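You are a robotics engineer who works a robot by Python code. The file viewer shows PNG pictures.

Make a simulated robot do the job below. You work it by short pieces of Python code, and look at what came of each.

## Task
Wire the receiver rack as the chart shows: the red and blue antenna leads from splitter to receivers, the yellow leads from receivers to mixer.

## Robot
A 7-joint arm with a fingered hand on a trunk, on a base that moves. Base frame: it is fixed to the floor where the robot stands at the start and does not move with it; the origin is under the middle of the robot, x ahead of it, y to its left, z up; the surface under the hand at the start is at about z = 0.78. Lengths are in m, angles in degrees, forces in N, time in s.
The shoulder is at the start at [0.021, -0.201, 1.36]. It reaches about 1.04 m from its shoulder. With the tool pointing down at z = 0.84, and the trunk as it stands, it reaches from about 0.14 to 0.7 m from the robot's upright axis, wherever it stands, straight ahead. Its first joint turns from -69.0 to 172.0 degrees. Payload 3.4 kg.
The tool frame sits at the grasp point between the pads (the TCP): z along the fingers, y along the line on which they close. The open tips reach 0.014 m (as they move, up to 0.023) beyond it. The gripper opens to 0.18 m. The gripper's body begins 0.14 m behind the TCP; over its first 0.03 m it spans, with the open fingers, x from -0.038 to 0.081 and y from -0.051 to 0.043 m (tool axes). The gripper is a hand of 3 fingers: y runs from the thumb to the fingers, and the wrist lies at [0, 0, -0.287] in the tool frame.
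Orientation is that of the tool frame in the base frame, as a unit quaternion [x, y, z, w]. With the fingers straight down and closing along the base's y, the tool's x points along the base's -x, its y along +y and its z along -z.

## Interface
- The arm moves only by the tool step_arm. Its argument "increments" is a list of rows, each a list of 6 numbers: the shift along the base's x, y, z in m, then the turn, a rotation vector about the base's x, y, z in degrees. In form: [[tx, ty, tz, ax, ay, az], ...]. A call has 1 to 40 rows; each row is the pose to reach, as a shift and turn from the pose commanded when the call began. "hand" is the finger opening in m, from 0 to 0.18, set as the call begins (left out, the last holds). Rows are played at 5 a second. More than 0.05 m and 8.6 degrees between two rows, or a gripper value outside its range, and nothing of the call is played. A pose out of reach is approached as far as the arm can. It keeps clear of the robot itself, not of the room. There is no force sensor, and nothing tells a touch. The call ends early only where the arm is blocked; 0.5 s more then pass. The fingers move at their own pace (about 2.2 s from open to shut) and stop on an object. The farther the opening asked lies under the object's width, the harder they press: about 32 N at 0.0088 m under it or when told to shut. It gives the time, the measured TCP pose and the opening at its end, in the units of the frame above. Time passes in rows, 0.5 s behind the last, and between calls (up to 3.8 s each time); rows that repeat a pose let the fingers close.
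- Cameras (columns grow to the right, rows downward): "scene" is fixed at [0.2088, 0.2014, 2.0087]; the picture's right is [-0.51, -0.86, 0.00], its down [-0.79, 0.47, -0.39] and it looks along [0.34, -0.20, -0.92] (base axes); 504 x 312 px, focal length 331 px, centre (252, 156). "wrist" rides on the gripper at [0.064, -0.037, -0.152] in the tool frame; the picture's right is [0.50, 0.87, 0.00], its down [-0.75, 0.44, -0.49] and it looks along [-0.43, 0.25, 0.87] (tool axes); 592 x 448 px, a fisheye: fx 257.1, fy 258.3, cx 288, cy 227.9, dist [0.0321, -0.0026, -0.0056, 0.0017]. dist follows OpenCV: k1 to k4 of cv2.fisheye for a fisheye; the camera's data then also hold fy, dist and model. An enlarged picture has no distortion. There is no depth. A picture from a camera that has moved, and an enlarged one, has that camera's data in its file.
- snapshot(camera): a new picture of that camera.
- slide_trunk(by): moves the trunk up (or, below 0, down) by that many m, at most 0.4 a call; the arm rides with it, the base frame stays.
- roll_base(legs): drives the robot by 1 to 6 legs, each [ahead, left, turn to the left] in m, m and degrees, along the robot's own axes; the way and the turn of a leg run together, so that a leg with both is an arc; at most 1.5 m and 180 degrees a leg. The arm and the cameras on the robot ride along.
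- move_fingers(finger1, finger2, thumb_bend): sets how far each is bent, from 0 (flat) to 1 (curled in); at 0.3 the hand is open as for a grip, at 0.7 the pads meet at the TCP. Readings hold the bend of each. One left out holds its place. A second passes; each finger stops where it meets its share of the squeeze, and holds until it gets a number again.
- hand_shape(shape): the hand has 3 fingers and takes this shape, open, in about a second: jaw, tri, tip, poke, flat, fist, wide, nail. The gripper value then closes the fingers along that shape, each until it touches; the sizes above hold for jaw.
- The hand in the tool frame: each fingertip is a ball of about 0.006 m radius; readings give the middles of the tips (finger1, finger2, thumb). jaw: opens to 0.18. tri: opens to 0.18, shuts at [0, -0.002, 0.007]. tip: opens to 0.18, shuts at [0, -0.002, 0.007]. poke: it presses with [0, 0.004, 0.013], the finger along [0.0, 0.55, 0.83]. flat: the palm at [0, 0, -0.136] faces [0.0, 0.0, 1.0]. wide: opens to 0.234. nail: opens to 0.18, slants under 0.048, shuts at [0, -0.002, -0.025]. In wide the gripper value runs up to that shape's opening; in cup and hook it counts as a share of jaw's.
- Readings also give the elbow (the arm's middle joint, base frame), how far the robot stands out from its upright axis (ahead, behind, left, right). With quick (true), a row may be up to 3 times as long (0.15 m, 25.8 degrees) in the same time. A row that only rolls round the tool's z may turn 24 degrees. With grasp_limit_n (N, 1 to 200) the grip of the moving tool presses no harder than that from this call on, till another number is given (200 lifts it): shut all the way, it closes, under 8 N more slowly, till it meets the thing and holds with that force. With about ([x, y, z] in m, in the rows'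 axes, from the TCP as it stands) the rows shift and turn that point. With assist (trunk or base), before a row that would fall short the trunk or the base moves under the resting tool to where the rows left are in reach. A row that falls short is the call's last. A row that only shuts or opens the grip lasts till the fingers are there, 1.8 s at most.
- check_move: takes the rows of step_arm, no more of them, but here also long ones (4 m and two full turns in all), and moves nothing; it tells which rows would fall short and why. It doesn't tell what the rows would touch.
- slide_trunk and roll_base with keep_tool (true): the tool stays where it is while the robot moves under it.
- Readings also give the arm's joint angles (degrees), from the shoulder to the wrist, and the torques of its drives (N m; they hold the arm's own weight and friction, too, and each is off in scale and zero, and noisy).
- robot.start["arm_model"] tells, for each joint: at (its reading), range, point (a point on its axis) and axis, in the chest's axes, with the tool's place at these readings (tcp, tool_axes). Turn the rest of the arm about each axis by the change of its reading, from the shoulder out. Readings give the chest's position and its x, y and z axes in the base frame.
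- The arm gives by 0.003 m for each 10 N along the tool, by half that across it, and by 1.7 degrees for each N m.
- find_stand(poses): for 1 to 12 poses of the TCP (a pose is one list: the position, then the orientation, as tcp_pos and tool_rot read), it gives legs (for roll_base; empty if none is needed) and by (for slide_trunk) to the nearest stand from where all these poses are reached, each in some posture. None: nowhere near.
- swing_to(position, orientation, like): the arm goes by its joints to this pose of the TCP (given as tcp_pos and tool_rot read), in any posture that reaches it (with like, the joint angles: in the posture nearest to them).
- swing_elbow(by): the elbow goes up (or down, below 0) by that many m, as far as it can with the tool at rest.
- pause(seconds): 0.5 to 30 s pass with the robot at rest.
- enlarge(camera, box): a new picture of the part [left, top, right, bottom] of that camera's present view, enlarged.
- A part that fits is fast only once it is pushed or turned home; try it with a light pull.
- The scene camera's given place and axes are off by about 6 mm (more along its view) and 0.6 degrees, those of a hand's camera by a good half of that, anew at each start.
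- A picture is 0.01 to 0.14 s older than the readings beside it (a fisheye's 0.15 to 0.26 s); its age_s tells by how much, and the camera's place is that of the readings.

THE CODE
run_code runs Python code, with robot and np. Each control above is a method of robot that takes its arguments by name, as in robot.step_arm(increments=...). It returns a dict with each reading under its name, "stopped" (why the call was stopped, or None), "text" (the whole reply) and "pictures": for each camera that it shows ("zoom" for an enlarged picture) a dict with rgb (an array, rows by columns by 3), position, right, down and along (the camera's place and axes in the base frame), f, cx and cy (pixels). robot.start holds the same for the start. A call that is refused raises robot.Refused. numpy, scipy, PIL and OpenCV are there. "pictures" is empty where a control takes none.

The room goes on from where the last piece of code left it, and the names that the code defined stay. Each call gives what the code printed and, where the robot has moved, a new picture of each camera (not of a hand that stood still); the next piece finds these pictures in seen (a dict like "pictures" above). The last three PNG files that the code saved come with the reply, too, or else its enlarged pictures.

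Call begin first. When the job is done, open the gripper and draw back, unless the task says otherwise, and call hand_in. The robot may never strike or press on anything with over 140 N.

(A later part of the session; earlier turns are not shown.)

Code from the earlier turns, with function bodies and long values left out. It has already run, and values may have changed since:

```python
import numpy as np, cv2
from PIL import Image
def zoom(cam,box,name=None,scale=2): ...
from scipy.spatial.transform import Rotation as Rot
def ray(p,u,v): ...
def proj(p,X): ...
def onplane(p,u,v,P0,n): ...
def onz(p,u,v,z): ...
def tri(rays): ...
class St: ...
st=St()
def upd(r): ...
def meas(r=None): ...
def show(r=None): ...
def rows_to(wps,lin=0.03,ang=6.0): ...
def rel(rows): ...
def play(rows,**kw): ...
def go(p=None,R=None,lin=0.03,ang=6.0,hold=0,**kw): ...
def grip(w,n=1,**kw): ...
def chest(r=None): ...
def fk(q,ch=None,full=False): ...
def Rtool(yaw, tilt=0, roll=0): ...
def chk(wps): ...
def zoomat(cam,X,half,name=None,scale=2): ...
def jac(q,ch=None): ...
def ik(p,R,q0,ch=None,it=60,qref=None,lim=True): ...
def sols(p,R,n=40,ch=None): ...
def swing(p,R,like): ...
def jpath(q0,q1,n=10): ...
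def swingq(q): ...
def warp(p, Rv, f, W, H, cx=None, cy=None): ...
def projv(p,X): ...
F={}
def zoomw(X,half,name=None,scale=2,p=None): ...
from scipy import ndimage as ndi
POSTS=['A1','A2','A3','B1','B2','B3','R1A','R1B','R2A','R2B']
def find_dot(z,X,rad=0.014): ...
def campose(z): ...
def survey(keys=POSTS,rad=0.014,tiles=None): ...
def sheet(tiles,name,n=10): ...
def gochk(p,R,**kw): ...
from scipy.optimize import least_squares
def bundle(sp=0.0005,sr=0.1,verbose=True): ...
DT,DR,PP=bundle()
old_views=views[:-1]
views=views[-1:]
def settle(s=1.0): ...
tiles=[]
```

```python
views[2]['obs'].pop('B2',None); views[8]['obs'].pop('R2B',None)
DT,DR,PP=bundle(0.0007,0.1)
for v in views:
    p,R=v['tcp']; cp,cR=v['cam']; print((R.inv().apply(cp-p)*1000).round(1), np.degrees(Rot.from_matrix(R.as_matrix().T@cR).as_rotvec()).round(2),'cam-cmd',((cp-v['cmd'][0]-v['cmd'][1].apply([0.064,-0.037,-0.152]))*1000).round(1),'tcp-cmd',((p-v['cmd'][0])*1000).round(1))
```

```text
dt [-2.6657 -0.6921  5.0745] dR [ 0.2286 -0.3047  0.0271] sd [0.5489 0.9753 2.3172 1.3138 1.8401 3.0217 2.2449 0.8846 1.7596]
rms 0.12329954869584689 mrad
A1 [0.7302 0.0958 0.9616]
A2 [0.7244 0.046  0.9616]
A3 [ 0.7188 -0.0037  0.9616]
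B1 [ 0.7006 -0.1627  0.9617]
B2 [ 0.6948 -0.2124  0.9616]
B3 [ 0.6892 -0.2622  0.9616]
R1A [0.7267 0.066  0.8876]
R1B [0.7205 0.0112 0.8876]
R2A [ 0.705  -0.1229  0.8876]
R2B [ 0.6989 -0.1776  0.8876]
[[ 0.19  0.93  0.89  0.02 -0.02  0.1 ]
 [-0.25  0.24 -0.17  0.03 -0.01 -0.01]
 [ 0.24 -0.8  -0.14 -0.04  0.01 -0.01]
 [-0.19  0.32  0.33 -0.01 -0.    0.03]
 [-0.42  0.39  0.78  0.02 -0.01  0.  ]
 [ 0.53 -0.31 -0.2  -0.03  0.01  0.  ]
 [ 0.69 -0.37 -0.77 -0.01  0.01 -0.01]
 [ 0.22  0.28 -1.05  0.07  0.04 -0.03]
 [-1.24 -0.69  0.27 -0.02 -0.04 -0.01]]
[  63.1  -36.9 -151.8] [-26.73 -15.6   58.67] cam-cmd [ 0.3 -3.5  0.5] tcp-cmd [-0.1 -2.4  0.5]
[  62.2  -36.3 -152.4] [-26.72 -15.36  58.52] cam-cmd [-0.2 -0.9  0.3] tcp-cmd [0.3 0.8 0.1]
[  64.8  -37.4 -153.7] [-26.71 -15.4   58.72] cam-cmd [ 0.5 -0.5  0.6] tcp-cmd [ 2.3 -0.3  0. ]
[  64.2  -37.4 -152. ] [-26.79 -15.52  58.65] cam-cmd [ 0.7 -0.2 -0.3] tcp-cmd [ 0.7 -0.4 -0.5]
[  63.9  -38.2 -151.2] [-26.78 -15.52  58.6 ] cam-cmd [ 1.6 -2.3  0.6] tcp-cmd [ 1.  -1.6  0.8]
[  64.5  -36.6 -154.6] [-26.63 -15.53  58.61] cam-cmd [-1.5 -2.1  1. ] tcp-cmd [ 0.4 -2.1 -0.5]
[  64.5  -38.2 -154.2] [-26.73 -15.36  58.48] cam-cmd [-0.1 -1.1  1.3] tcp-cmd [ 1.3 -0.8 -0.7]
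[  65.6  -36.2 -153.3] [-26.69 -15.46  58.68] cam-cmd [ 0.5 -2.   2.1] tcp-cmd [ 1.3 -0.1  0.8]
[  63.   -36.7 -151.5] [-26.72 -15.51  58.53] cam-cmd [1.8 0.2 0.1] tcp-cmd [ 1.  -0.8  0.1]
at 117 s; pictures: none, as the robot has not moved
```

```python
LOC=dict(A1=(.18,0),A2=(.13,0),A3=(.08,0),B1=(-.08,0),B2=(-.13,0),B3=(-.18,0),R1A=(.15,-.074),R1B=(.095,-.074),R2A=(-.04,-.074),R2B=(-.095,-.074))
def bundle2(sp=0.0007,sr=0.05):
    n=len(views)
    def res(x,raw=False):
        dt=x[:3]; dR=Rot.from_rotvec(x[3:6]).as_matrix(); O=x[6:9]; RR=Rot.from_euler('z',x[9]).as_matrix(); N=x[10:].reshape(-1,6); out=[]
        for v,nn in zip(views,N):
            cp,cR=v['cam']; Rn=Rot.from_rotvec(nn[3:]).as_matrix()
            c=nn[:3]+cp+cR@dt; Rc=Rn@cR@dR
            for k,o in v['obs'].items():
                d=Rc.T@(O+RR@np.r_[0,LOC[k]]-c); o=o/np.linalg.norm(o)
                out.append((d/np.linalg.norm(d)-o)/0.0002)
        if raw: return np.array(out)
        return np.r_[np.concatenate(out),(N[:,:3]/sp).ravel(),(N[:,3:]/np.radians(sr)).ravel(),dt/0.004,x[3:6]/np.radians(0.5)]
    x0=np.r_[np.zeros(6),0.71,-0.083,0.9616,np.radians(-6.5),np.zeros(6*n)]
    s=least_squares(res,x0,x_scale=0.001); cov=np.linalg.inv(s.jac.T@s.jac); x=s.x
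    print('dt',x[:3]*1000,'dR',np.degrees(x[3:6]),'O',x[6:9],'yaw',np.degrees(x[9]),'sd',np.sqrt(np.diag(cov))[:10]*1000,'rms',np.sqrt((res(x,True)**2).sum(1).mean())*0.2)
    N=x[10:].reshape(-1,6); print(np.c_[N[:,:3]*1000,np.degrees(N[:,3:])].round(2))
    return x[:3],Rot.from_rotvec(x[3:6]).as_matrix(),x[6:9],np.degrees(x[9])
DT,DR,RO,RYAW=bundle2()
RR=Rot.from_euler('z',RYAW,degrees=True).as_matrix(); AX,LX,UX=RR.T
def rk(d,l,h): return RO+RR@np.array([d,l,h])
def unrk(X): return RR.T@(np.array(X)-RO)
for k in LOC: F[k]=rk(0,*LOC[k])
def fixw(p):
    p=dict(p); cp,cR=campose(p); c=cp+cR@DT; R=cR@DR
    p.update(position=c,right=R[:,0],down=R[:,1],along=R[:,2]); return p
def wsnap(): return fixw(robot.snapshot(camera='wrist')['pictures']['wrist'])
def wz(X,half=45,p=None): return fixw(zoomw(X,half,p=p or wsnap()))
def rect(p,C,ex,ey,half,res=0.0001):
    n=int(round(half/res)); g=np.arange(-n,n+1)*res; uu,vv=np.meshgrid(g,g)
    m=projv(p,np.array(C)+uu[...,None]*ex+vv[...,None]*ey).astype(np.float32)
    return cv2.remap(p['rgb'],m[...,0],m[...,1],cv2.INTER_CUBIC)
for k in ['R1O','IN1','IN2','IN3','IN4']: print(k,unrk(F[k]))
```

```text
dt [-2.5032 -0.4847  5.0374] dR [ 0.2655 -0.3321  0.039 ] O [ 0.7095 -0.0832  0.9617] yaw -6.538263222293715 sd [0.3649 0.8094 2.0419 0.4952 0.6276 0.402  1.663  0.3375 1.4493 0.6404] rms 0.12532249664761871
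[[ 0.22  0.83  0.88 -0.   -0.01  0.06]
 [-0.36  0.36 -0.13  0.01  0.   -0.01]
 [ 0.32 -0.76 -0.15 -0.05  0.01  0.  ]
 [-0.2   0.25  0.42 -0.01  0.01  0.05]
 [-0.49  0.34  0.75  0.03 -0.01  0.  ]
 [ 0.69 -0.3  -0.22 -0.03 -0.   -0.01]
 [ 0.86 -0.39 -0.81  0.    0.   -0.01]
 [ 0.39  0.3  -1.13  0.07  0.02 -0.05]
 [-1.44 -0.63  0.39 -0.02 -0.01 -0.02]]
R1O [-0.004   0.0377 -0.0675]
IN1 [-0.0045  0.0866 -0.1297]
IN2 [-0.0032  0.0172 -0.1318]
IN3 [-0.0002 -0.0533 -0.1346]
IN4 [ 0.0041 -0.1248 -0.1386]
at 117 s; pictures: none, as the robot has not moved
```

```python
XL=dict(R1O=(0.04,-0.074),R2O=(-0.15,-0.074),IN1=(0.085,-0.144),IN3=(-0.055,-0.144))
xv=[]
for p,R in [([0.59,-0.12,0.88],Rtool(-8,40,0)),([0.6,-0.05,0.9],Rtool(-8,45,-135))]:
    gochk(p,R,hand=0.18 if False else 0.1); settle(1.5); w=wsnap()
    obs=survey(rad=0.007,keys=['R1A','R1B','R2A','R2B','B1','A3'])
    xv.append(({k:wz(rk(0,*XL[k]),45,w) for k in XL},obs,w))
tiles=[]
for zz,obs,w in xv:
    for k in XL:
        t=rect(zz[k],rk(0,*XL[k]),-LX,-UX,0.025,0.000125).copy(); cv2.drawMarker(t,(200,200),(0,255,0),0,10); tiles.append(t)
sheet(tiles,'a.png',4)
```

```text
at 126 s; pictures: scene, wrist, a.png
```

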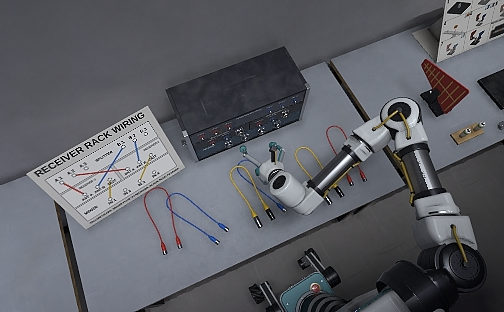

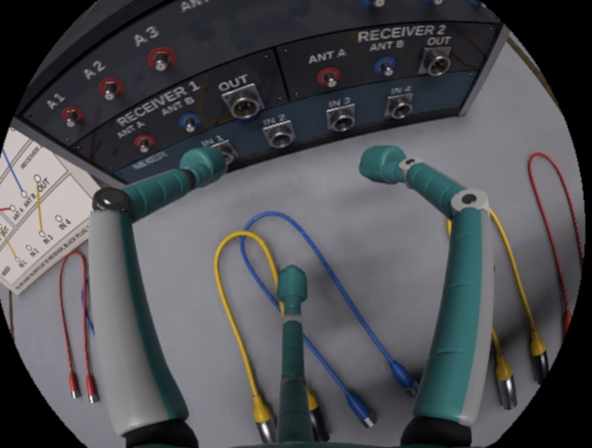

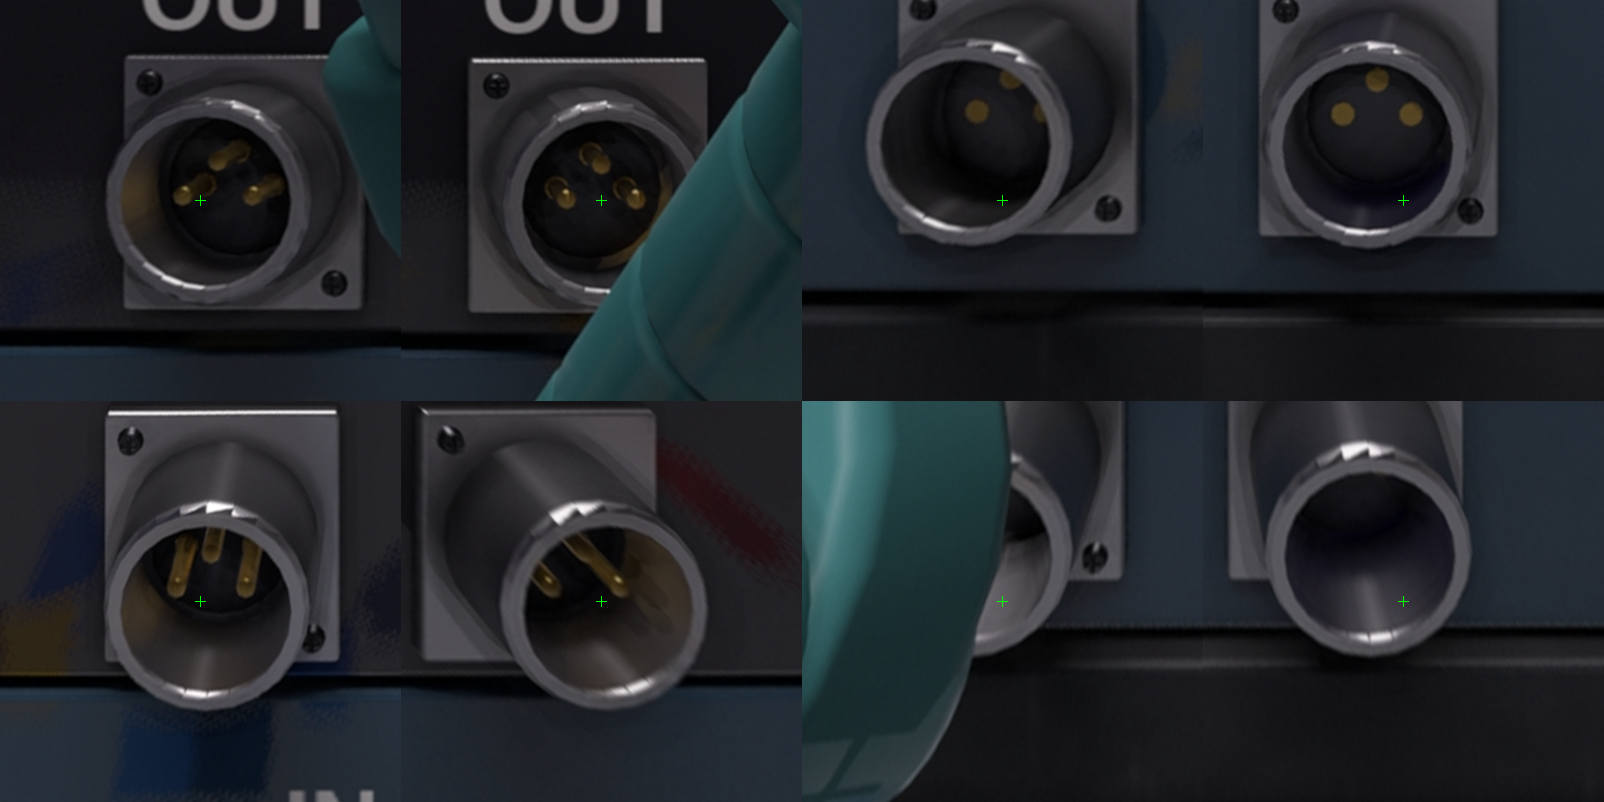

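```python
def camcorr(w,obs,sp=0.0007):
    # shift of the (fixed) camera that best explains post observations
    c,R=campose(w); A=np.eye(3)/sp**2; b=np.zeros(3)
    for k,o in obs.items():
        d=R@o; d/=np.linalg.norm(d); M=(np.eye(3)-np.outer(d,d))/0.00015**2
        A=A+M; b=b+M@(F[k]-c)
    return np.linalg.solve(A,b)
cc=[camcorr(w,obs) for zz,obs,w in xv]; print(cc,[list(o[1]) for o in xv])
px={'R1O':[(206,203),(207,209.5)],'R2O':[(206,207),(207,209.5)],'IN3':[(164.5,146.5),(166,155.5)],'IN1':[(165.5,145)]}
for k in px:
    rays=[]
    for (zz,obs,w),c,(u,v) in zip(xv,cc,px[k]):
        X=rk(0,*XL[k])-LX*(u-200)*0.000125-UX*(v-200)*0.000125; d=X-w['position']; rays.append((w['position']+c,d/np.linalg.norm(d)))
    if len(rays)>1: X,e=tri(rays); print(k,unrk(X)*1000,e*1000)
    else:
        o,d=rays[0]; print(k,unrk(o+d*((rk(-0.001,0,0)-o)@AX)/(d@AX))*1000)
# flange screw (upper left) for panel depth
pxs={'R1O':[(149,82),(130,39)],'R2O':[(95,85),(49,38)]}
for k in pxs:
    rays=[]
    for (zz,obs,w),c,(u,v) in zip(xv,cc,pxs[k]):
        X=rk(0,*XL[k])-LX*(u-200)*0.000125-UX*(v-200)*0.000125; d=X-w['position']; rays.append((w['position']+c,d/np.linalg.norm(d)))
    X,e=tri(rays); print('screw',k,unrk(X)*1000,e*1000)
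```

```text
[array([-0.0004,  0.0008,  0.0001]), array([-0.0003,  0.0008,  0.001 ])] [['R1A', 'R1B', 'R2A', 'R2B', 'B1', 'A3'], ['R1A', 'R1B', 'R2A', 'R2B', 'A3']]
R1O [ -0.4403  39.9404 -74.1986] [0.0897 0.0897]
R2O [  -0.0633 -150.275   -74.669 ] [0.2473 0.2473]
IN3 [  -0.7306  -49.8743 -137.0102] [0.0476 0.0476]
IN1 [  -1.       89.7236 -136.7169]
screw R1O [  8.8888  51.9961 -60.9603] [0.0185 0.0185]
screw R2O [   9.3477 -138.1566  -61.3371] [0.1436 0.1436]
at 126 s; pictures: none, as the robot has not moved
```

```python
LOC.update(R1O=(0.04,-0.074),R2O=(-0.15,-0.074),IN1=(0.09,-0.137),IN2=(0.02,-0.137),IN3=(-0.05,-0.137),IN4=(-0.12,-0.137))
for k in LOC: F[k]=rk(0,*LOC[k])
gochk([0.55,-0.05,0.92],Rtool(-8,25,-60)); gochk([0.44,-0.02,0.88],Rtool(-8,0,0),hand=0.14); settle(1.5); show()
w=wsnap()
def upright(p,X,half,up=(0,0,1),N=600):
    al=np.array(X)-p['position']; dist=np.linalg.norm(al); al/=dist
    rt=np.cross(al,up); rt/=np.linalg.norm(rt); dn=np.cross(al,rt)
    return warp(p,np.array([rt,dn,al]).T,N/2*dist/half,N,N)
def save(im,name): Image.fromarray(im).save(name)
Xs=[np.array([0.425,0.04,0.79]),np.array([0.42,-0.015,0.79]),np.array([0.41,-0.06,0.787])]
va=[wz(X,50,w) for X in Xs]
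save(np.hstack([upright(z,X,0.045,(1,0,0))['rgb'] for z,X in zip(va,Xs)]),'a.png')
```

```text
t 133.6 pos [ 0.4409 -0.0213  0.8802] dp [ 0.9 -1.3  0.2] drot [ 0.23 -0.02  0.09] gap 0.1405 stop None 
  q [76.3, 31.9, -82.7, 127.7, 77.8, -97.3, 11.9] tau [17.9, -0.26, 6.87, 2.06, -0.85, -0.03, 0.09]
at 134 s; pictures: scene, wrist, a.png
```

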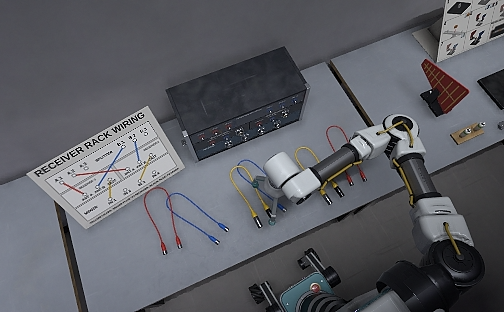

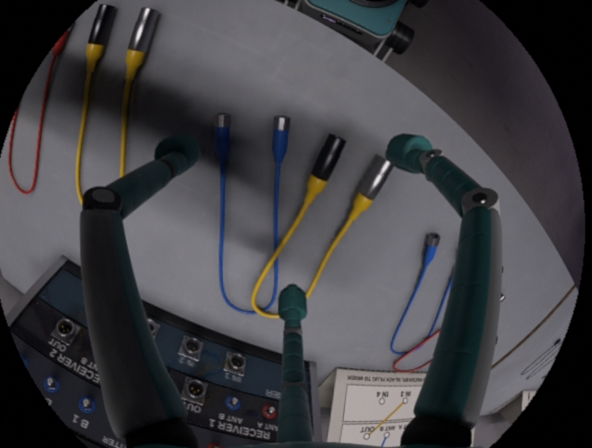

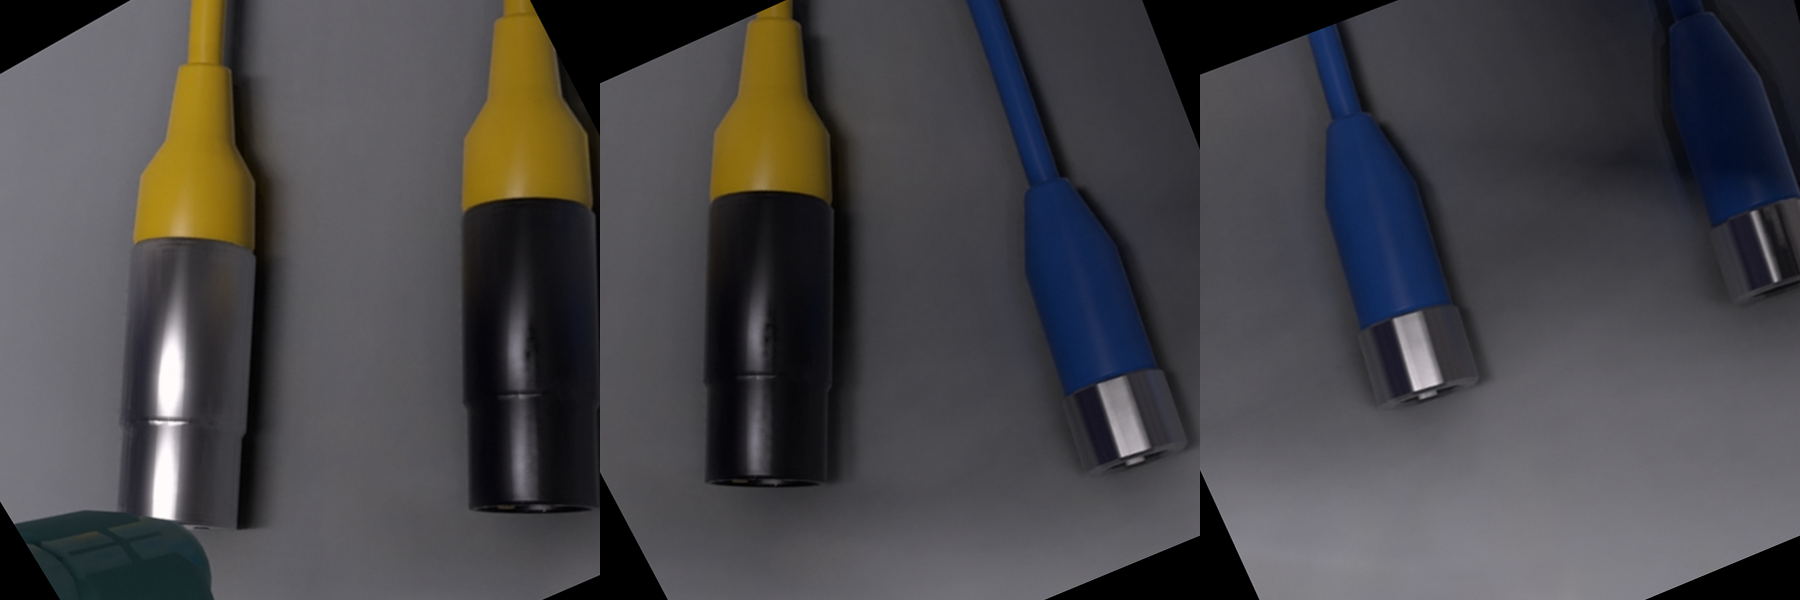

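```python
r=gochk([0.40,0.02,0.85],Rtool(50,25,30)) ; settle(1.5); show()
w=wsnap(); print(w['position'])
vb=[wz(X,50,w) for X in Xs]
ua=[upright(z,X,0.045,(1,0,0)) for z,X in zip(va,Xs)]
ub=[upright(z,X,0.045,(0,0,1)) for z,X in zip(vb,Xs)]
save(np.hstack([u['rgb'] for u in ub]),'a.png')
```

```text
t 138.4 pos [0.4016 0.0195 0.8494] dp [ 1.6 -0.5 -0.6] drot [-0.01 -0.01 -0.07] gap 0.1405 stop None 
  q [36.3, 33.2, -65.1, 143.8, 35.1, -97.5, -24.7] tau [12.02, 1.39, 4.39, 6.71, -0.95, 0.22, 0.08]
[ 0.3204 -0.0816  0.9529]
at 138 s; pictures: scene, wrist, a.png
```

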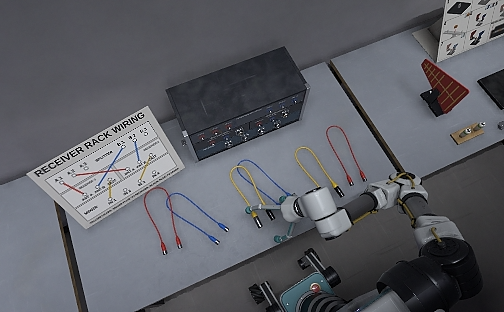

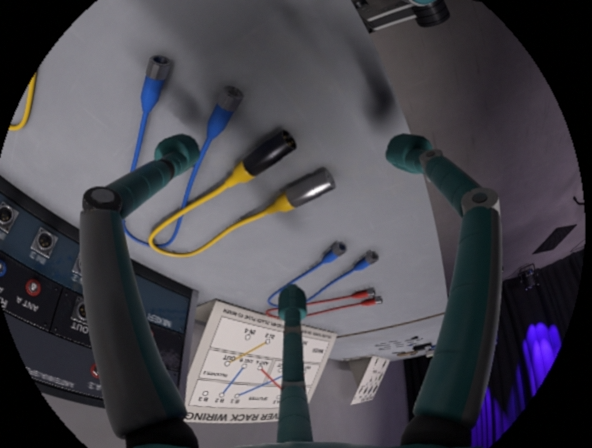

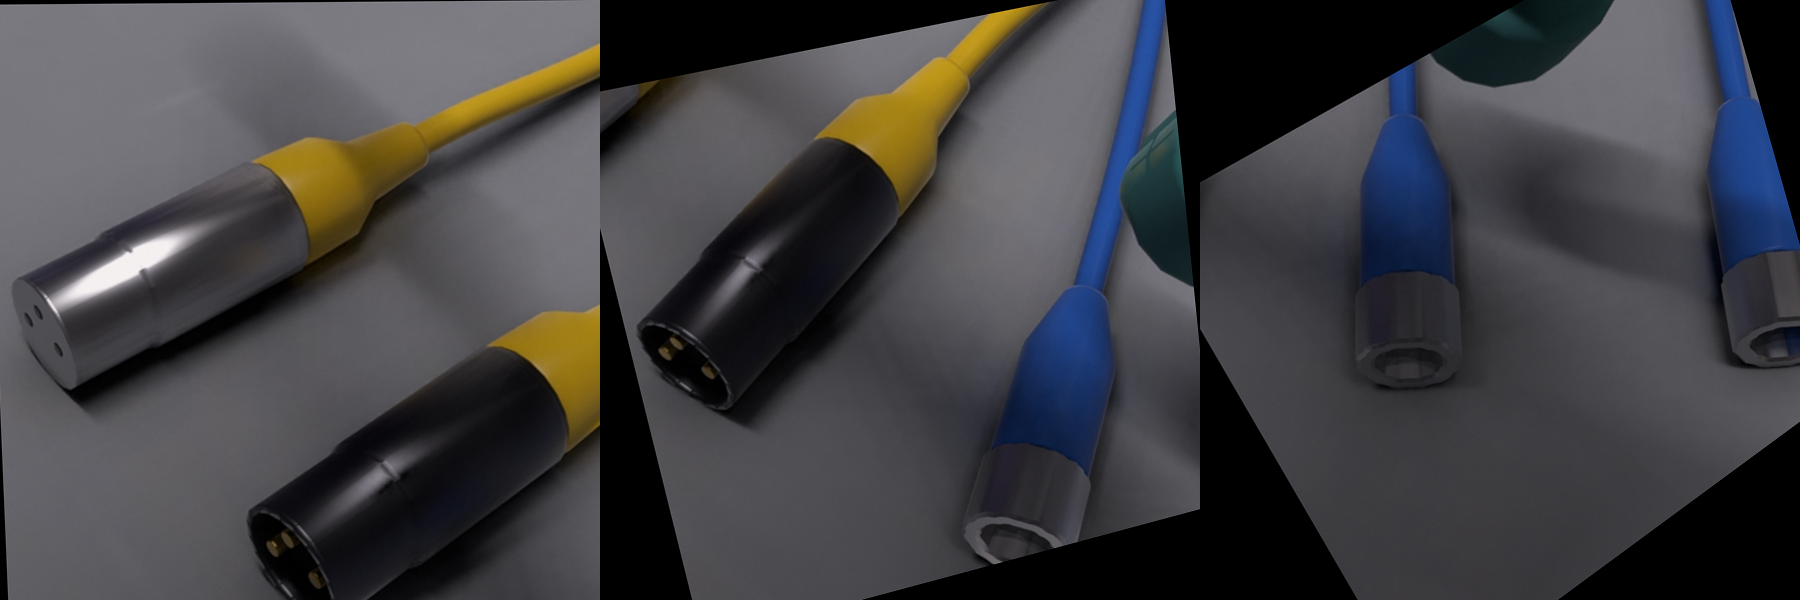

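```python
pts={'bk tip':(1,(166,482),(86,364)),'bk mid':(1,(171,203),(258,180)),'bk tail':(1,(174,21),(353,71)),'bl tip':(2,(228,393),(209,363)),'bl mid':(2,(211,319),(208,293)),'bl tail':(2,(151,118),(206,124)),'sv mid':(0,(193,250),(280,213)),'sv tail':(0,(205,67),(420,141))}
T={}
for k,(i,a,b) in pts.items():
    X,e=tri([ray(ua[i],*a),ray(ub[i],*b)]); T[k]=X; print(k,X,e*1000)
for a,b in [('bk tip','bk mid'),('bk tip','bk tail'),('bl tip','bl mid'),('bl tip','bl tail'),('sv mid','sv tail')]:
    d=T[a]-T[b]; print(a,b,np.linalg.norm(d)*1000,np.degrees(np.arctan2(d[1],d[0])),np.degrees(np.arcsin(d[2]/np.linalg.norm(d))))
# top-down rectified picture with mm scale
ims=[]
for i,(t,l) in enumerate([('bk tip','bk tail'),('bl tip','bl tail')]):
    a=T[t]-T[l]; a/=np.linalg.norm(a); C=(T[t]+T[l])/2; zz=va[i+1]; s=np.cross(a,C-zz['position']); s/=np.linalg.norm(s)
    im=rect(zz,T[t]-a*0.035,-a,s,0.04,0.00005)[500:1100].copy()
    im=np.clip(im*1.6,0,255).astype(np.uint8)
    for m in range(0,80,5): cv2.line(im,(100+m*20,0),(100+m*20,20),(0,255,0)); cv2.putText(im,str(m),(100+m*20,35),0,0.5,(0,255,0))
    for m in range(-12,13,2): cv2.line(im,(0,300+m*20),(20,300+m*20),(0,255,0)); cv2.putText(im,str(m),(22,305+m*20),0,0.5,(0,255,0))
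    ims.append(im)
save(np.vstack(ims),'a.png')
```

```text
bk tip [0.3933 0.005  0.7893] [0.3591 0.3591]
bk mid [0.4361 0.0046 0.7896] [0.595 0.595]
bk tail [0.4651 0.0047 0.7903] [0.3197 0.3197]
bl tip [ 0.396  -0.0495  0.7882] [0.2616 0.2616]
bl mid [ 0.4068 -0.0467  0.7892] [0.0037 0.0037]
bl tail [ 0.4378 -0.0375  0.7876] [0.1465 0.1465]
sv mid [0.4344 0.0568 0.7907] [0.7084 0.7084]
sv tail [0.4636 0.0552 0.7907] [0.6315 0.6315]
bk tip bk mid 42.86122604774654 179.46068837376117 -0.3107845959210159
bk tip bk tail 71.8686065510476 179.6897275166648 -0.7601827722362547
bl tip bl mid 11.1772137061271 -165.36253261163822 -5.240232700649043
bl tip bl tail 43.45800679227312 -163.91652963923855 0.7698229714868629
sv mid sv tail 29.301219753889242 176.8431405460546 0.08879708274037973
at 138 s; pictures: a.png
```

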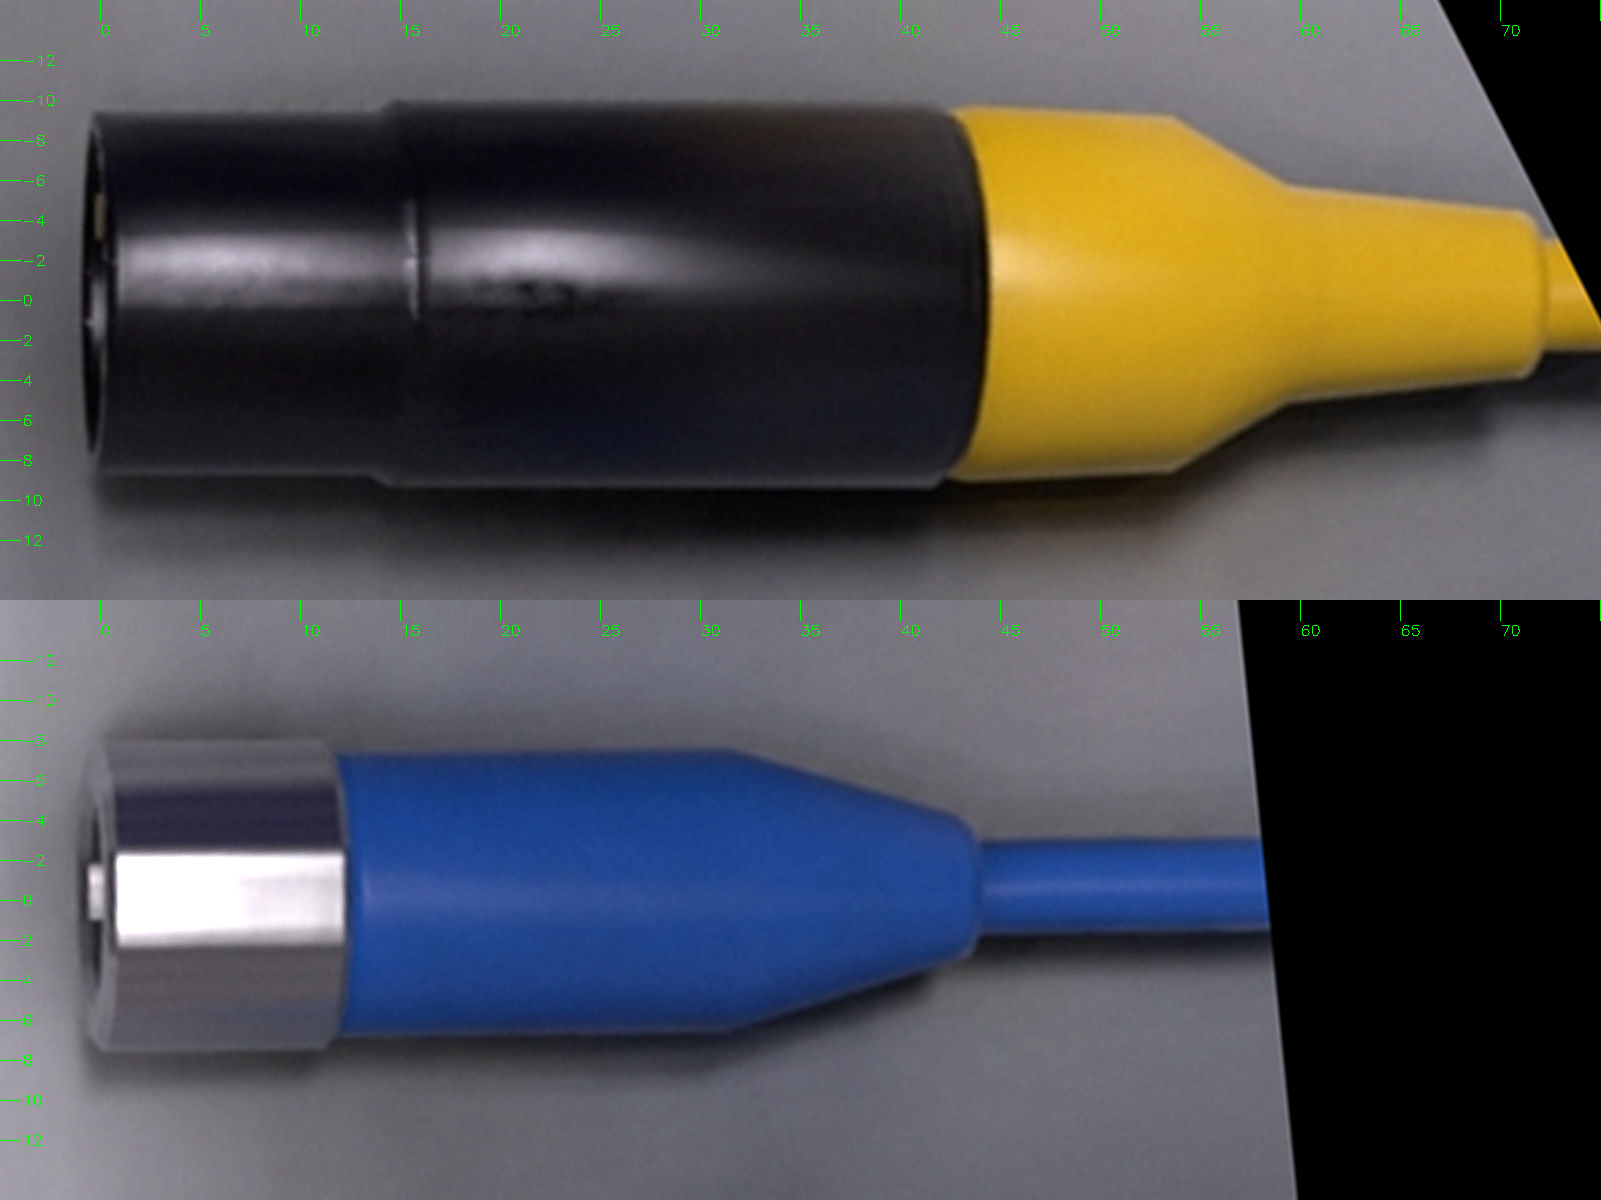

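```python
ZT=0.7803
PROF=dict(X=np.array([[0,9.0],[14.2,9.0],[15,9.6],[42.3,9.6],[43,9.35],[54,8.9],[59.5,5.4],[71.5,4.1],[72,3.2]])/1000,
          F=np.array([[0,7.6],[11.8,7.6],[12,7.0],[32,7.0],[43,3.6],[44,2.8]])/1000)
def path_yaw(p0,p1,y0,y1,t0,t1,n=6):
    return [(np.array(p0)+(np.array(p1)-np.array(p0))*i/n,Rtool(y0+(y1-y0)*i/n,t0+(t1-t0)*i/n)) for i in range(1,n+1)]
def gopath(wps,lin=0.03,ang=7,**kw):
    c=robot.check_move(increments=rel(rows_to(wps,0.1,20)))
    if 'every row' not in c['text']:
        print('NOT OK',c['text']); return None
    return play(rows_to(wps,lin,ang),**kw)
wps=[([0.44,0.0,0.9],Rtool(0,5))]+path_yaw([0.44,0,0.9],[0.43,0.0,0.87],0,-180,5,22)
gopath(wps,hand=0.05); settle(); show(); print(st.r['text'])
```

```text
NOT OK would fall short: row 13, 14 (row 13: joint 7 at its end (1 is at the shoulder); short by 0.001 m and 31.0 degrees; another posture of the arm reaches the last pose; with assist the robot looks for a place from which the rows are in reach)
fingertips at the last pose, as now bent (base frame): [[0.488, -0.038, 0.838], [0.366, -0.038, 0.888], [0.427, 0.076, 0.863]]
t 139.4 pos [0.4016 0.0194 0.8494] dp [ 1.6 -0.6 -0.6] drot [-0.01 -0.01 -0.07] gap 0.1405 stop None 
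  q [36.3, 33.2, -65.1, 143.8, 35.1, -97.4, -24.7] tau [12.12, 1.3, 4.52, 6.62, -0.92, 0.23, 0.05]
clock: 139.4
tcp_pos: [0.4016, 0.0194, 0.8494]
tool_rot: [-0.169, 0.962, 0.139, 0.166]
finger_gap: 0.1405
shape: jaw
bend: [0.39, 0.39, 0.39]
fingertips: [[0.0656, 0.038, 0.0071], [-0.0656, 0.0386, 0.0064], [-0.0009, -0.0761, 0.0086]]
joint angles: [36.3, 33.2, -65.1, 143.8, 35.1, -97.4, -24.7]
joint torques: [12.12, 1.3, 4.52, 6.62, -0.92, 0.23, 0.05]
elbow: [0.2349, -0.3879, 0.9544]
trunk travel left (down, up): [-0.331, 0.211]
robot x, y, heading: [0.0019, 0.0012, 0.1]
stands out: [0.456, 0.257, 0.241, 0.469]
chest position: [0.0172, -0.0036, 1.2243]
chest axes: [[0.9987, 0.0002, -0.0501], [0.0, 1.0, 0.0033], [0.0501, -0.0033, 0.9987]]
at 139 s; pictures: scene, wrist
```

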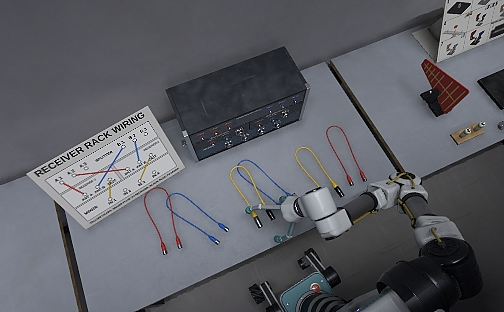

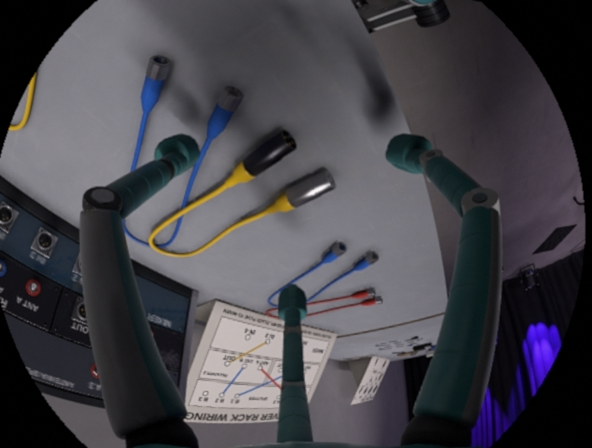

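```python
wps=[([0.44,0.0,0.9],Rtool(30,10))]+path_yaw([0.44,0,0.9],[0.43,0.0,0.87],30,180,10,22)
gopath(wps,hand=0.05); settle(); show(); print(st.r['text'])
```

```text
NOT OK would fall short: row 13 (row 13: joint 7 at its end (1 is at the shoulder); short by 0.003 m and 14.0 degrees; another posture of the arm reaches the last pose; with assist the robot looks for a place from which the rows are in reach)
fingertips at the last pose, as now bent (base frame): [[0.488, -0.038, 0.838], [0.366, -0.038, 0.888], [0.427, 0.076, 0.863]]
t 140.4 pos [0.4016 0.0194 0.8494] dp [ 1.6 -0.6 -0.6] drot [-0.01 -0.01 -0.07] gap 0.1405 stop None 
  q [36.3, 33.2, -65.1, 143.8, 35.1, -97.4, -24.7] tau [11.94, 0.77, 4.7, 6.58, -0.94, 0.25, 0.07]
clock: 140.4
tcp_pos: [0.4016, 0.0194, 0.8494]
tool_rot: [-0.169, 0.962, 0.139, 0.166]
finger_gap: 0.1405
shape: jaw
bend: [0.39, 0.39, 0.39]
fingertips: [[0.0656, 0.038, 0.0071], [-0.0656, 0.0386, 0.0064], [-0.0009, -0.0761, 0.0086]]
joint angles: [36.3, 33.2, -65.1, 143.8, 35.1, -97.4, -24.7]
joint torques: [11.94, 0.77, 4.7, 6.58, -0.94, 0.25, 0.07]
elbow: [0.2349, -0.3879, 0.9544]
trunk travel left (down, up): [-0.331, 0.211]
robot x, y, heading: [0.0019, 0.0012, 0.1]
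stands out: [0.456, 0.257, 0.241, 0.469]
chest position: [0.0172, -0.0036, 1.2243]
chest axes: [[0.9987, 0.0002, -0.0501], [0.0, 1.0, 0.0034], [0.0501, -0.0034, 0.9987]]
at 140 s; pictures: scene, wrist
```

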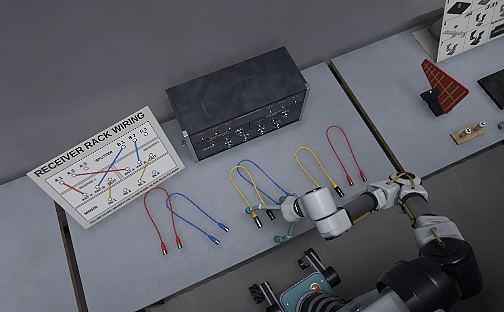

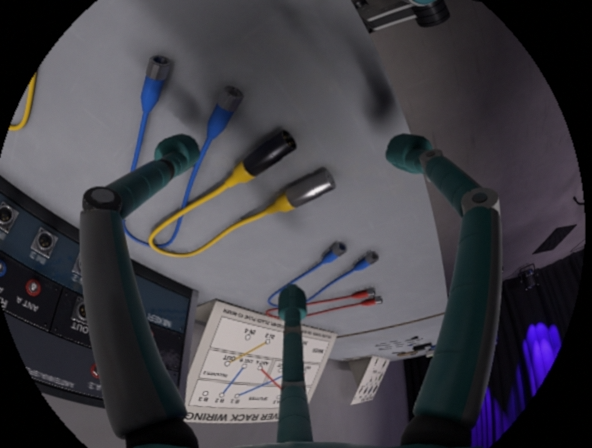

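```python
def family(p,R,ch,q0):
    out=[]
    for q3 in [-40,-60,-80,-100,-120]:
        q=np.array(q0,float); q[2]=q3; Rm=R.as_matrix()
        for i in range(60):
            pp,RR_,J=jac(q,ch); e=np.r_[np.array(p)-pp,0.2*Rot.from_matrix(Rm@RR_.T).as_rotvec()]
            J[:,2]=0; dq=np.degrees(J.T@np.linalg.solve(J@J.T+1e-4*np.eye(6),e)); q+=dq*min(1,15/max(np.abs(dq).max(),1e-9))
            if np.linalg.norm(e)<1e-4: break
        if np.linalg.norm(e)<1e-3: out.append((q.round(0),fk(q,ch,True)[2][3].round(2)))
    return out
ch0=chest(robot.start); ch1=chest()
for nm,ch in [('high',ch0),('low',ch1)]:
    for p,R,q0 in [([0.43,0,0.79],Rtool(180,22),[70,28,-100,91,91,-80,150]),([0.68,0,0.825],Rtool(-6.5,22),[50,25,-70,91,30,-80,-20])]:
        print(nm,p)
        for q,el in family(p,R,ch,q0): print('   ',q,el)
```

```text
high [0.43, 0, 0.79]
    [  27.   -1.  -40.   81.   33. -118.  136.] [ 0.22 -0.18  1.03]
    [  38.   11.  -60.   84.   57. -107.  150.] [ 0.27 -0.25  1.07]
    [ 52.  17. -80.  86.  74. -94. 157.] [ 0.32 -0.29  1.13]
    [  66.   18. -100.   86.   89.  -79.  159.] [ 0.36 -0.29  1.2 ]
    [  80.   13. -120.   86.  105.  -64.  157.] [ 0.39 -0.26  1.27]
high [0.68, 0, 0.825]
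    [ 34.  -4. -40.  69.   3. -83. -44.] [ 0.25 -0.15  1.05]
    [ 42.   6. -60.  73.  19. -81. -30.] [ 0.29 -0.22  1.08]
    [ 53.  13. -80.  76.  34. -75. -17.] [ 0.33 -0.26  1.13]
    [  66.   15. -100.   78.   46.  -66.   -6.] [ 0.36 -0.27  1.2 ]
    [  78.   12. -120.   79.   57.  -55.    4.] [ 0.39 -0.26  1.27]
low [0.43, 0, 0.79]
    [  36.    4.  -40.  101.   51. -134.  154.] [ 0.27 -0.2   0.91]
    [  50.   18.  -60.  103.   75. -116.  166.] [ 0.32 -0.29  0.98]
    [ 67.  24. -80. 103.  88. -99. 169.] [ 0.36 -0.33  1.07]
    [  83.   24. -100.  103.  100.  -83.  168.] [ 0.39 -0.32  1.16]
    [  99.   17. -120.  102.  114.  -66.  162.] [ 0.41 -0.29  1.25]
low [0.68, 0, 0.825]
    [  41.   -2.  -40.   87.    8. -102.  -43.] [ 0.29 -0.17  0.94]
    [ 53.  12. -60.  91.  29. -97. -25.] [ 0.34 -0.25  0.99]
    [ 67.  19. -80.  93.  44. -87. -12.] [ 0.37 -0.29  1.07]
    [  82.   21. -100.   95.   56.  -75.   -2.] [ 0.4  -0.31  1.15]
    [  97.   17. -120.   96.   66.  -61.    6.] [ 0.41 -0.28  1.24]
at 140 s; pictures: none, as the robot has not moved
```

```python
def resync(r):
    upd(r); settle(0.5); st.p,st.R=meas(); show(); print(st.r['robot x, y, heading'],st.r['elbow'],st.r['trunk travel left (down, up)'],st.r['stands out'])
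gopath([([0.44,0.0,0.9],Rtool(0,10))],hand=0.04)
resync(robot.slide_trunk(by=0.12))
resync(robot.roll_base(legs=[[0.02,0.15,0],[0,0,-25]]))
```

```text
t 144.2 pos [ 0.4389 -0.0005  1.0199] dp [0. 0. 0.] drot [0. 0. 0.] gap 0.0389 stop None 
  q [60.5, 25.3, -71.3, 131.5, 61.3, -112.1, 4.3] tau [17.69, -0.5, 6.31, 3.36, -0.9, -0.02, 0.03]
[0.0019, 0.0012, 0.1] [0.3411, -0.3382, 1.1757] [-0.451, 0.091] [0.494, 0.257, 0.241, 0.415]
t 148.3 pos [ 0.4142 -0.044   1.0208] dp [0. 0. 0.] drot [0. 0. 0.] gap 0.0392 stop None 
  q [60.8, 24.2, -71.4, 130.7, 61.7, -112.4, 4.8] tau [16.85, -1.39, 6.19, 4.6, -0.99, 0.16, 0.03]
[0.0193, 0.1497, -24.8] [0.1901, -0.2932, 1.1765] [-0.451, 0.091] [0.495, 0.287, 0.257, 0.43]
at 148 s; pictures: scene, wrist
```

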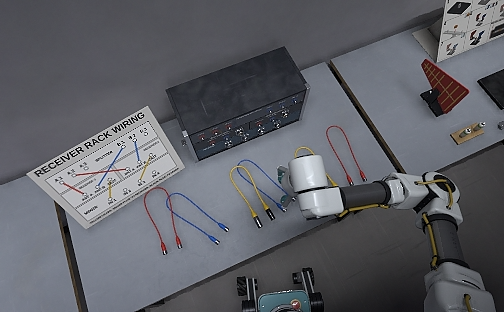

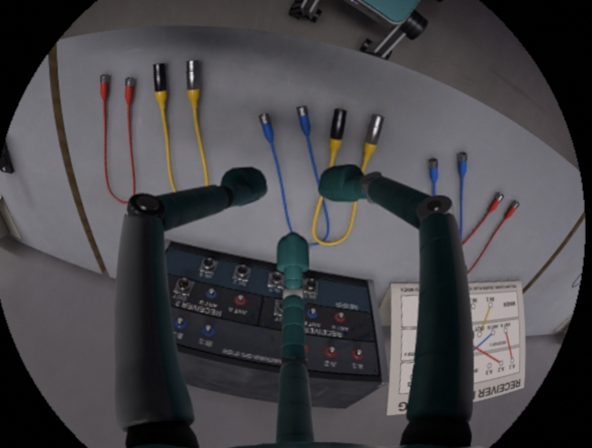

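```python
wps=path_yaw(st.p,[0.43,0.0,0.87],-25,-180,10,22)
gopath(wps); settle(); show(); print(st.r['text'])
```

```text
t 155.7 pos [0.4376 0.018  0.8693] dp [ 7.6 18.  -0.7] drot [ 0.92  0.26 -0.06] gap 0.0392 stop None 
  q [71.3, 10.0, -94.3, 88.8, 90.0, -94.3, 145.2] tau [21.2, -1.9, 7.65, 3.23, -0.56, -0.14, 0.06]
clock: 155.7
tcp_pos: [0.4376, 0.018, 0.8693]
tool_rot: [0.981, 0.001, -0.193, -0.008]
finger_gap: 0.0392
shape: jaw
bend: [0.61, 0.61, 0.61]
fingertips: [[0.0233, 0.0135, 0.0067], [-0.0231, 0.0125, 0.0069], [0.0001, -0.0258, 0.0083]]
joint angles: [71.3, 10.0, -94.3, 88.8, 90.0, -94.3, 145.2]
joint torques: [21.2, -1.9, 7.65, 3.23, -0.56, -0.14, 0.06]
elbow: [0.2751, -0.2185, 1.2158]
trunk travel left (down, up): [-0.451, 0.091]
robot x, y, heading: [0.0233, 0.1532, -24.9]
stands out: [0.587, 0.281, 0.262, 0.303]
chest position: [0.027, 0.1506, 1.3437]
chest axes: [[0.9073, -0.4205, -0.0079], [0.4205, 0.9073, 0.0022], [0.0063, -0.0053, 1.0]]
at 156 s; pictures: scene, wrist
```

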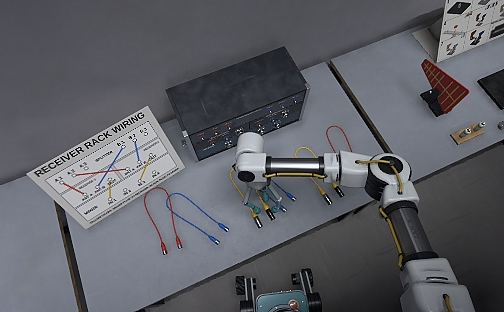

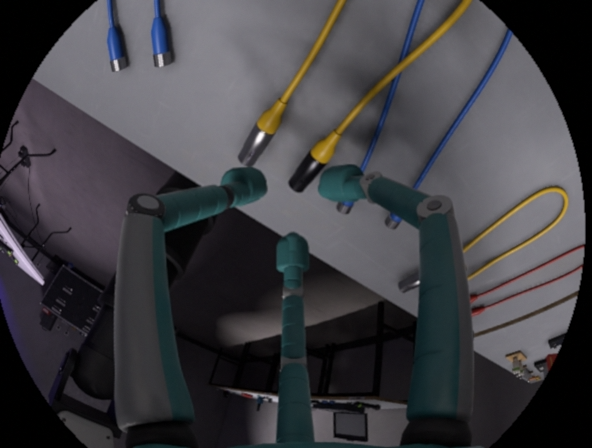

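```python
# nominal camera mount (mean over settled views)
CM_t=np.mean([v['tcp'][1].inv().apply(v['cam'][0]-v['tcp'][0]) for v in views+old_views],0)
CM_R=Rot.from_matrix([v['tcp'][1].as_matrix().T@v['cam'][1] for v in views+old_views]).mean().as_matrix(); print(CM_t)
CM_t=np.array([0.064,-0.037,-0.152])
def est(w=None):
    w=w or robot.snapshot(camera='wrist')['pictures']['wrist']
    cp,cR=campose(w); Rc=Rot.from_matrix(cR@CM_R.T); p,R=meas()
    Rm=Rot.concatenate([Rc,R]).mean()
    return (p+cp-Rm.apply(CM_t))/2,Rm
def rebase():
    st.p,st.R=est()
rebase()
for p in [[0.43,0.0,0.86],[0.43,0.0,0.84],[0.43,-0.005,0.83]]:
    go(p,Rtool(180,22)); settle(); show(); print(st.r['robot x, y, heading'],(est()[0]-st.p)*1000)
```

```text
[ 0.0639 -0.0373 -0.1523]
t 158.2 pos [0.4312 0.0012 0.8601] dp [1.2 1.2 0.1] drot [ 0.25 -0.32  0.07] gap 0.0392 stop None 
  q [70.7, 11.9, -95.1, 90.4, 88.4, -93.7, 145.2] tau [20.98, -0.81, 7.31, 3.09, -0.55, -0.17, 0.05]
[0.0233, 0.1532, -24.9] [ 1.0707  1.564  -0.3372]
t 160.0 pos [0.4316 0.0011 0.8397] dp [ 1.6  1.1 -0.3] drot [ 0.23 -0.32 -0.04] gap 0.0392 stop None 
  q [69.1, 11.4, -96.0, 88.4, 86.8, -92.4, 143.9] tau [20.72, -1.82, 7.24, 2.95, -0.66, -0.15, 0.05]
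[0.0233, 0.1532, -24.9] [ 1.2778  0.7589 -0.3745]
t 161.6 pos [ 0.4311 -0.0035  0.8302] dp [1.1 1.5 0.2] drot [ 0.13 -0.21  0.09] gap 0.0392 stop None 
  q [68.4, 11.5, -96.4, 87.5, 86.1, -91.8, 143.0] tau [21.3, -1.73, 7.2, 3.11, -0.64, -0.17, 0.08]
[0.0233, 0.1532, -24.9] [ 0.6891  0.8779 -0.0949]
at 162 s; pictures: scene, wrist
```

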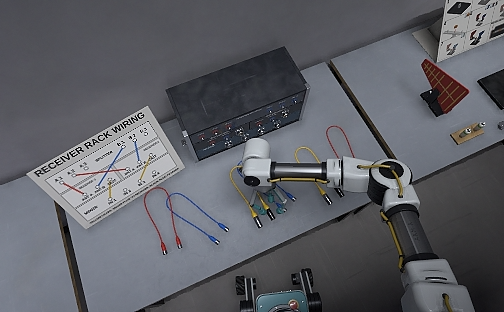

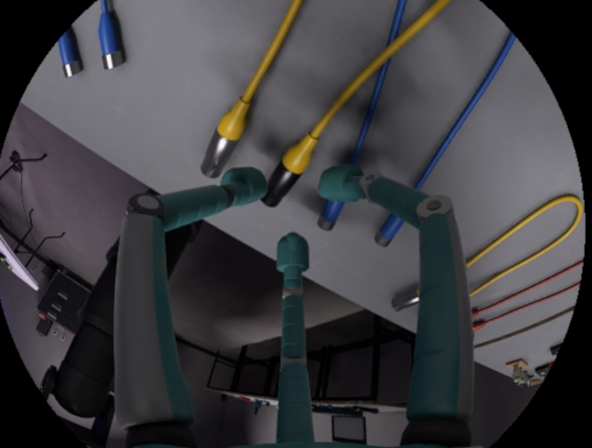

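```python
# feature lists: ('line',s0,s1,r0,r1) silhouettes ; ('arc',s,r)
FEAT=dict(X=[('line',1.5,13,9.0,9.0),('line',17,41,9.6,9.6),('line',44.5,53,9.3,8.95),('arc',0.3,8.9),('arc',42.8,9.4)],
          F=[('line',1.5,10.5,7.6,7.6),('line',13.5,31,7.0,7.0),('arc',0.5,7.5),('arc',12,7.0)])
def plug_samples(T,a,c,kind,feat=None,amax=70):
    v=c-T; e=v-a*(v@a); D=np.linalg.norm(e); e/=D; n=np.cross(a,e); P=[];Tg=[];ID=[]
    for j,f in enumerate(feat or FEAT[kind]):
        if f[0]=='line':
            m=max(3,int((f[2]-f[1])/1.0)); s=np.linspace(f[1],f[2],m)/1000; r=np.linspace(f[3],f[4],m)/1000
            for sg in (1,-1):
                cf=r/D; P.append(T-np.outer(s,a)+np.outer(r*cf,e)+sg*np.outer(r*np.sqrt(1-cf**2),n)); Tg.append(np.tile(a*sg,(m,1))); ID+=[j]*m
        else:
            ph=np.radians(np.linspace(-amax,amax,17)); r=f[2]/1000
            P.append(T-a*f[1]/1000+r*(np.outer(np.cos(ph),e)+np.outer(np.sin(ph),n))); Tg.append(-np.outer(np.sin(ph),e)+np.outer(np.cos(ph),n)); ID+=[j]*17
    return np.vstack(P),np.vstack(Tg),np.array(ID)
def tealmask(im):
    im=cv2.GaussianBlur(im.astype(np.float32),(0,0),1.5)
    m=(im[...,1]>im[...,0]*1.3+3)&(im[...,1]>im[...,2]*0.8)
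    return ndi.binary_dilation(ndi.binary_opening(m,iterations=2),iterations=5)
def edges(z,P,Tg,w):
    if '_g' not in z:
        z['_g']=cv2.GaussianBlur(z['rgb'].astype(np.float32),(0,0),0.8); z['_m']=tealmask(z['rgb'])
    u=projv(z,P); t=projv(z,P+Tg*1e-4)-u; t/=np.linalg.norm(t,axis=1)[:,None]; nn=np.c_[t[:,1],-t[:,0]]
    off=np.arange(-w-1,w+1.01,0.5); prof=0
    for k in (-3,-1.5,0,1.5,3):
        m=(u[:,None]+nn[:,None]*off[None,:,None]+t[:,None]*k).astype(np.float32)
        prof=prof+cv2.remap(z['_g'],m[...,0],m[...,1],cv2.INTER_LINEAR,borderMode=cv2.BORDER_REPLICATE)/5
    g=np.linalg.norm(prof[:,4:]-prof[:,:-4],axis=2)/2; o=off[2:-2]
    pk=np.zeros_like(g,bool); pk[:,1:-1]=(g[:,1:-1]>=g[:,:-2])&(g[:,1:-1]>=g[:,2:])
    sc=np.sqrt(g)*pk*np.exp(-0.5*(o/(0.7*w))**2); i=np.clip(sc.argmax(1),1,len(o)-2); ar=np.arange(len(P))
    g0,g1,g2=g[ar,i-1],g[ar,i],g[ar,i+1]; d=o[i]+0.5*np.clip(0.5*(g0-g2)/np.minimum(g0-2*g1+g2,-1e-6),-1,1)
    E=u+nn*d[:,None]; H,W=z['rgb'].shape[:2]
    ok=(E[:,0]>3)&(E[:,0]<W-4)&(E[:,1]>3)&(E[:,1]<H-4)&(g1>2.5)&(sc.max(1)>0)
    Ei=np.clip(E.round().astype(int),0,[W-1,H-1]); ok&=~z['_m'][Ei[:,1],Ei[:,0]]
    return E,nn,ok*np.clip(g1/8,0,1)
def fitplug(zs,T,a,kind,ws=(14,8,5,3,3),prior=None,feat=None,verbose=True):
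    T=np.array(T,float); a=np.array(a,float)/np.linalg.norm(a)
    for w in ws:
        b1=np.cross([0,0,1],a); b1/=np.linalg.norm(b1); b2=np.cross(a,b1)
        obs=[edges(z,*plug_samples(T,a,z['position'],kind,feat)[:2],w) for z in zs]
        def pose(x):
            aa=a+(b1*x[3]+b2*x[4])/30; aa/=np.linalg.norm(aa); return T+x[:3]/1000,aa
        def res(x):
            TT,aa=pose(x); out=[]
            for z,(E,nn,wt) in zip(zs,obs):
                out.append(((projv(z,plug_samples(TT,aa,z['position'],kind,feat)[0])-E)*nn).sum(1)*wt)
            return np.concatenate(out)
        def tot(x):
            r=res(x); k=max(0.6,w/5); r=np.sign(r)*k*np.sqrt(np.log1p((r/k)**2))
            return np.r_[r,x*0.05,prior(*pose(x)) if prior else []]
        s=least_squares(tot,np.zeros(5),diff_step=None); T,a=pose(s.x)
    r=res(s.x); wt=np.concatenate([o[2] for o in obs]); sd=np.sqrt(np.diag(np.linalg.inv(s.jac.T@s.jac)))
    if verbose: print('fit tip',T,'head %.1f pitch %.1f'%(np.degrees(np.arctan2(a[1],a[0])),np.degrees(np.arcsin(a[2]))),'n',int((wt>0.3).sum()),'med',np.median(np.abs(r[wt>0.3])).round(2),'sd',sd.round(2))
    for z,o in zip(zs,obs): z['_obs']=o
    return T,a
def drawplug(z,T,a,kind,gain=1.4,sc=2,extra=()):
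    im=cv2.resize(np.clip(255*(z['rgb']/255.0)**(1/gain),0,255).astype(np.uint8),None,fx=sc,fy=sc,interpolation=cv2.INTER_CUBIC)
    f=lambda u:tuple(int(round(x)) for x in (np.array(u)+.5)*sc-.5)
    for u in projv(z,plug_samples(T,a,z['position'],kind)[0]): cv2.circle(im,f(u),1,(0,255,0),-1)
    for X in extra: cv2.circle(im,f(projv(z,np.array(X))),1,(255,0,255),-1)
    return im
w=wsnap(); zc=wz(T['bk tip']+[0.03,0,0],45,w)
out=[]
for z in [va[1],vb[1],zc]:
    Tt,aa=fitplug([z],T['bk tip']+[-0.0003,0,0.0005],[-1,0.005,0],'X'); out.append(drawplug(z,Tt,aa,'X',sc=1))
save(np.hstack(out),'a.png')
```

```text
fit tip [0.3925 0.0051 0.7904] head -179.9 pitch 0.9 n 119 med 0.1 sd [0.14 0.17 0.69 0.11 0.41]
fit tip [0.3924 0.0048 0.7893] head 179.6 pitch -0.4 n 117 med 0.14 sd [0.22 0.21 0.39 0.08 0.14]
fit tip [0.3924 0.0065 0.7887] head 179.7 pitch 0.3 n 104 med 0.23 sd [0.26 0.06 0.24 0.04 0.09]
at 162 s; pictures: a.png
```

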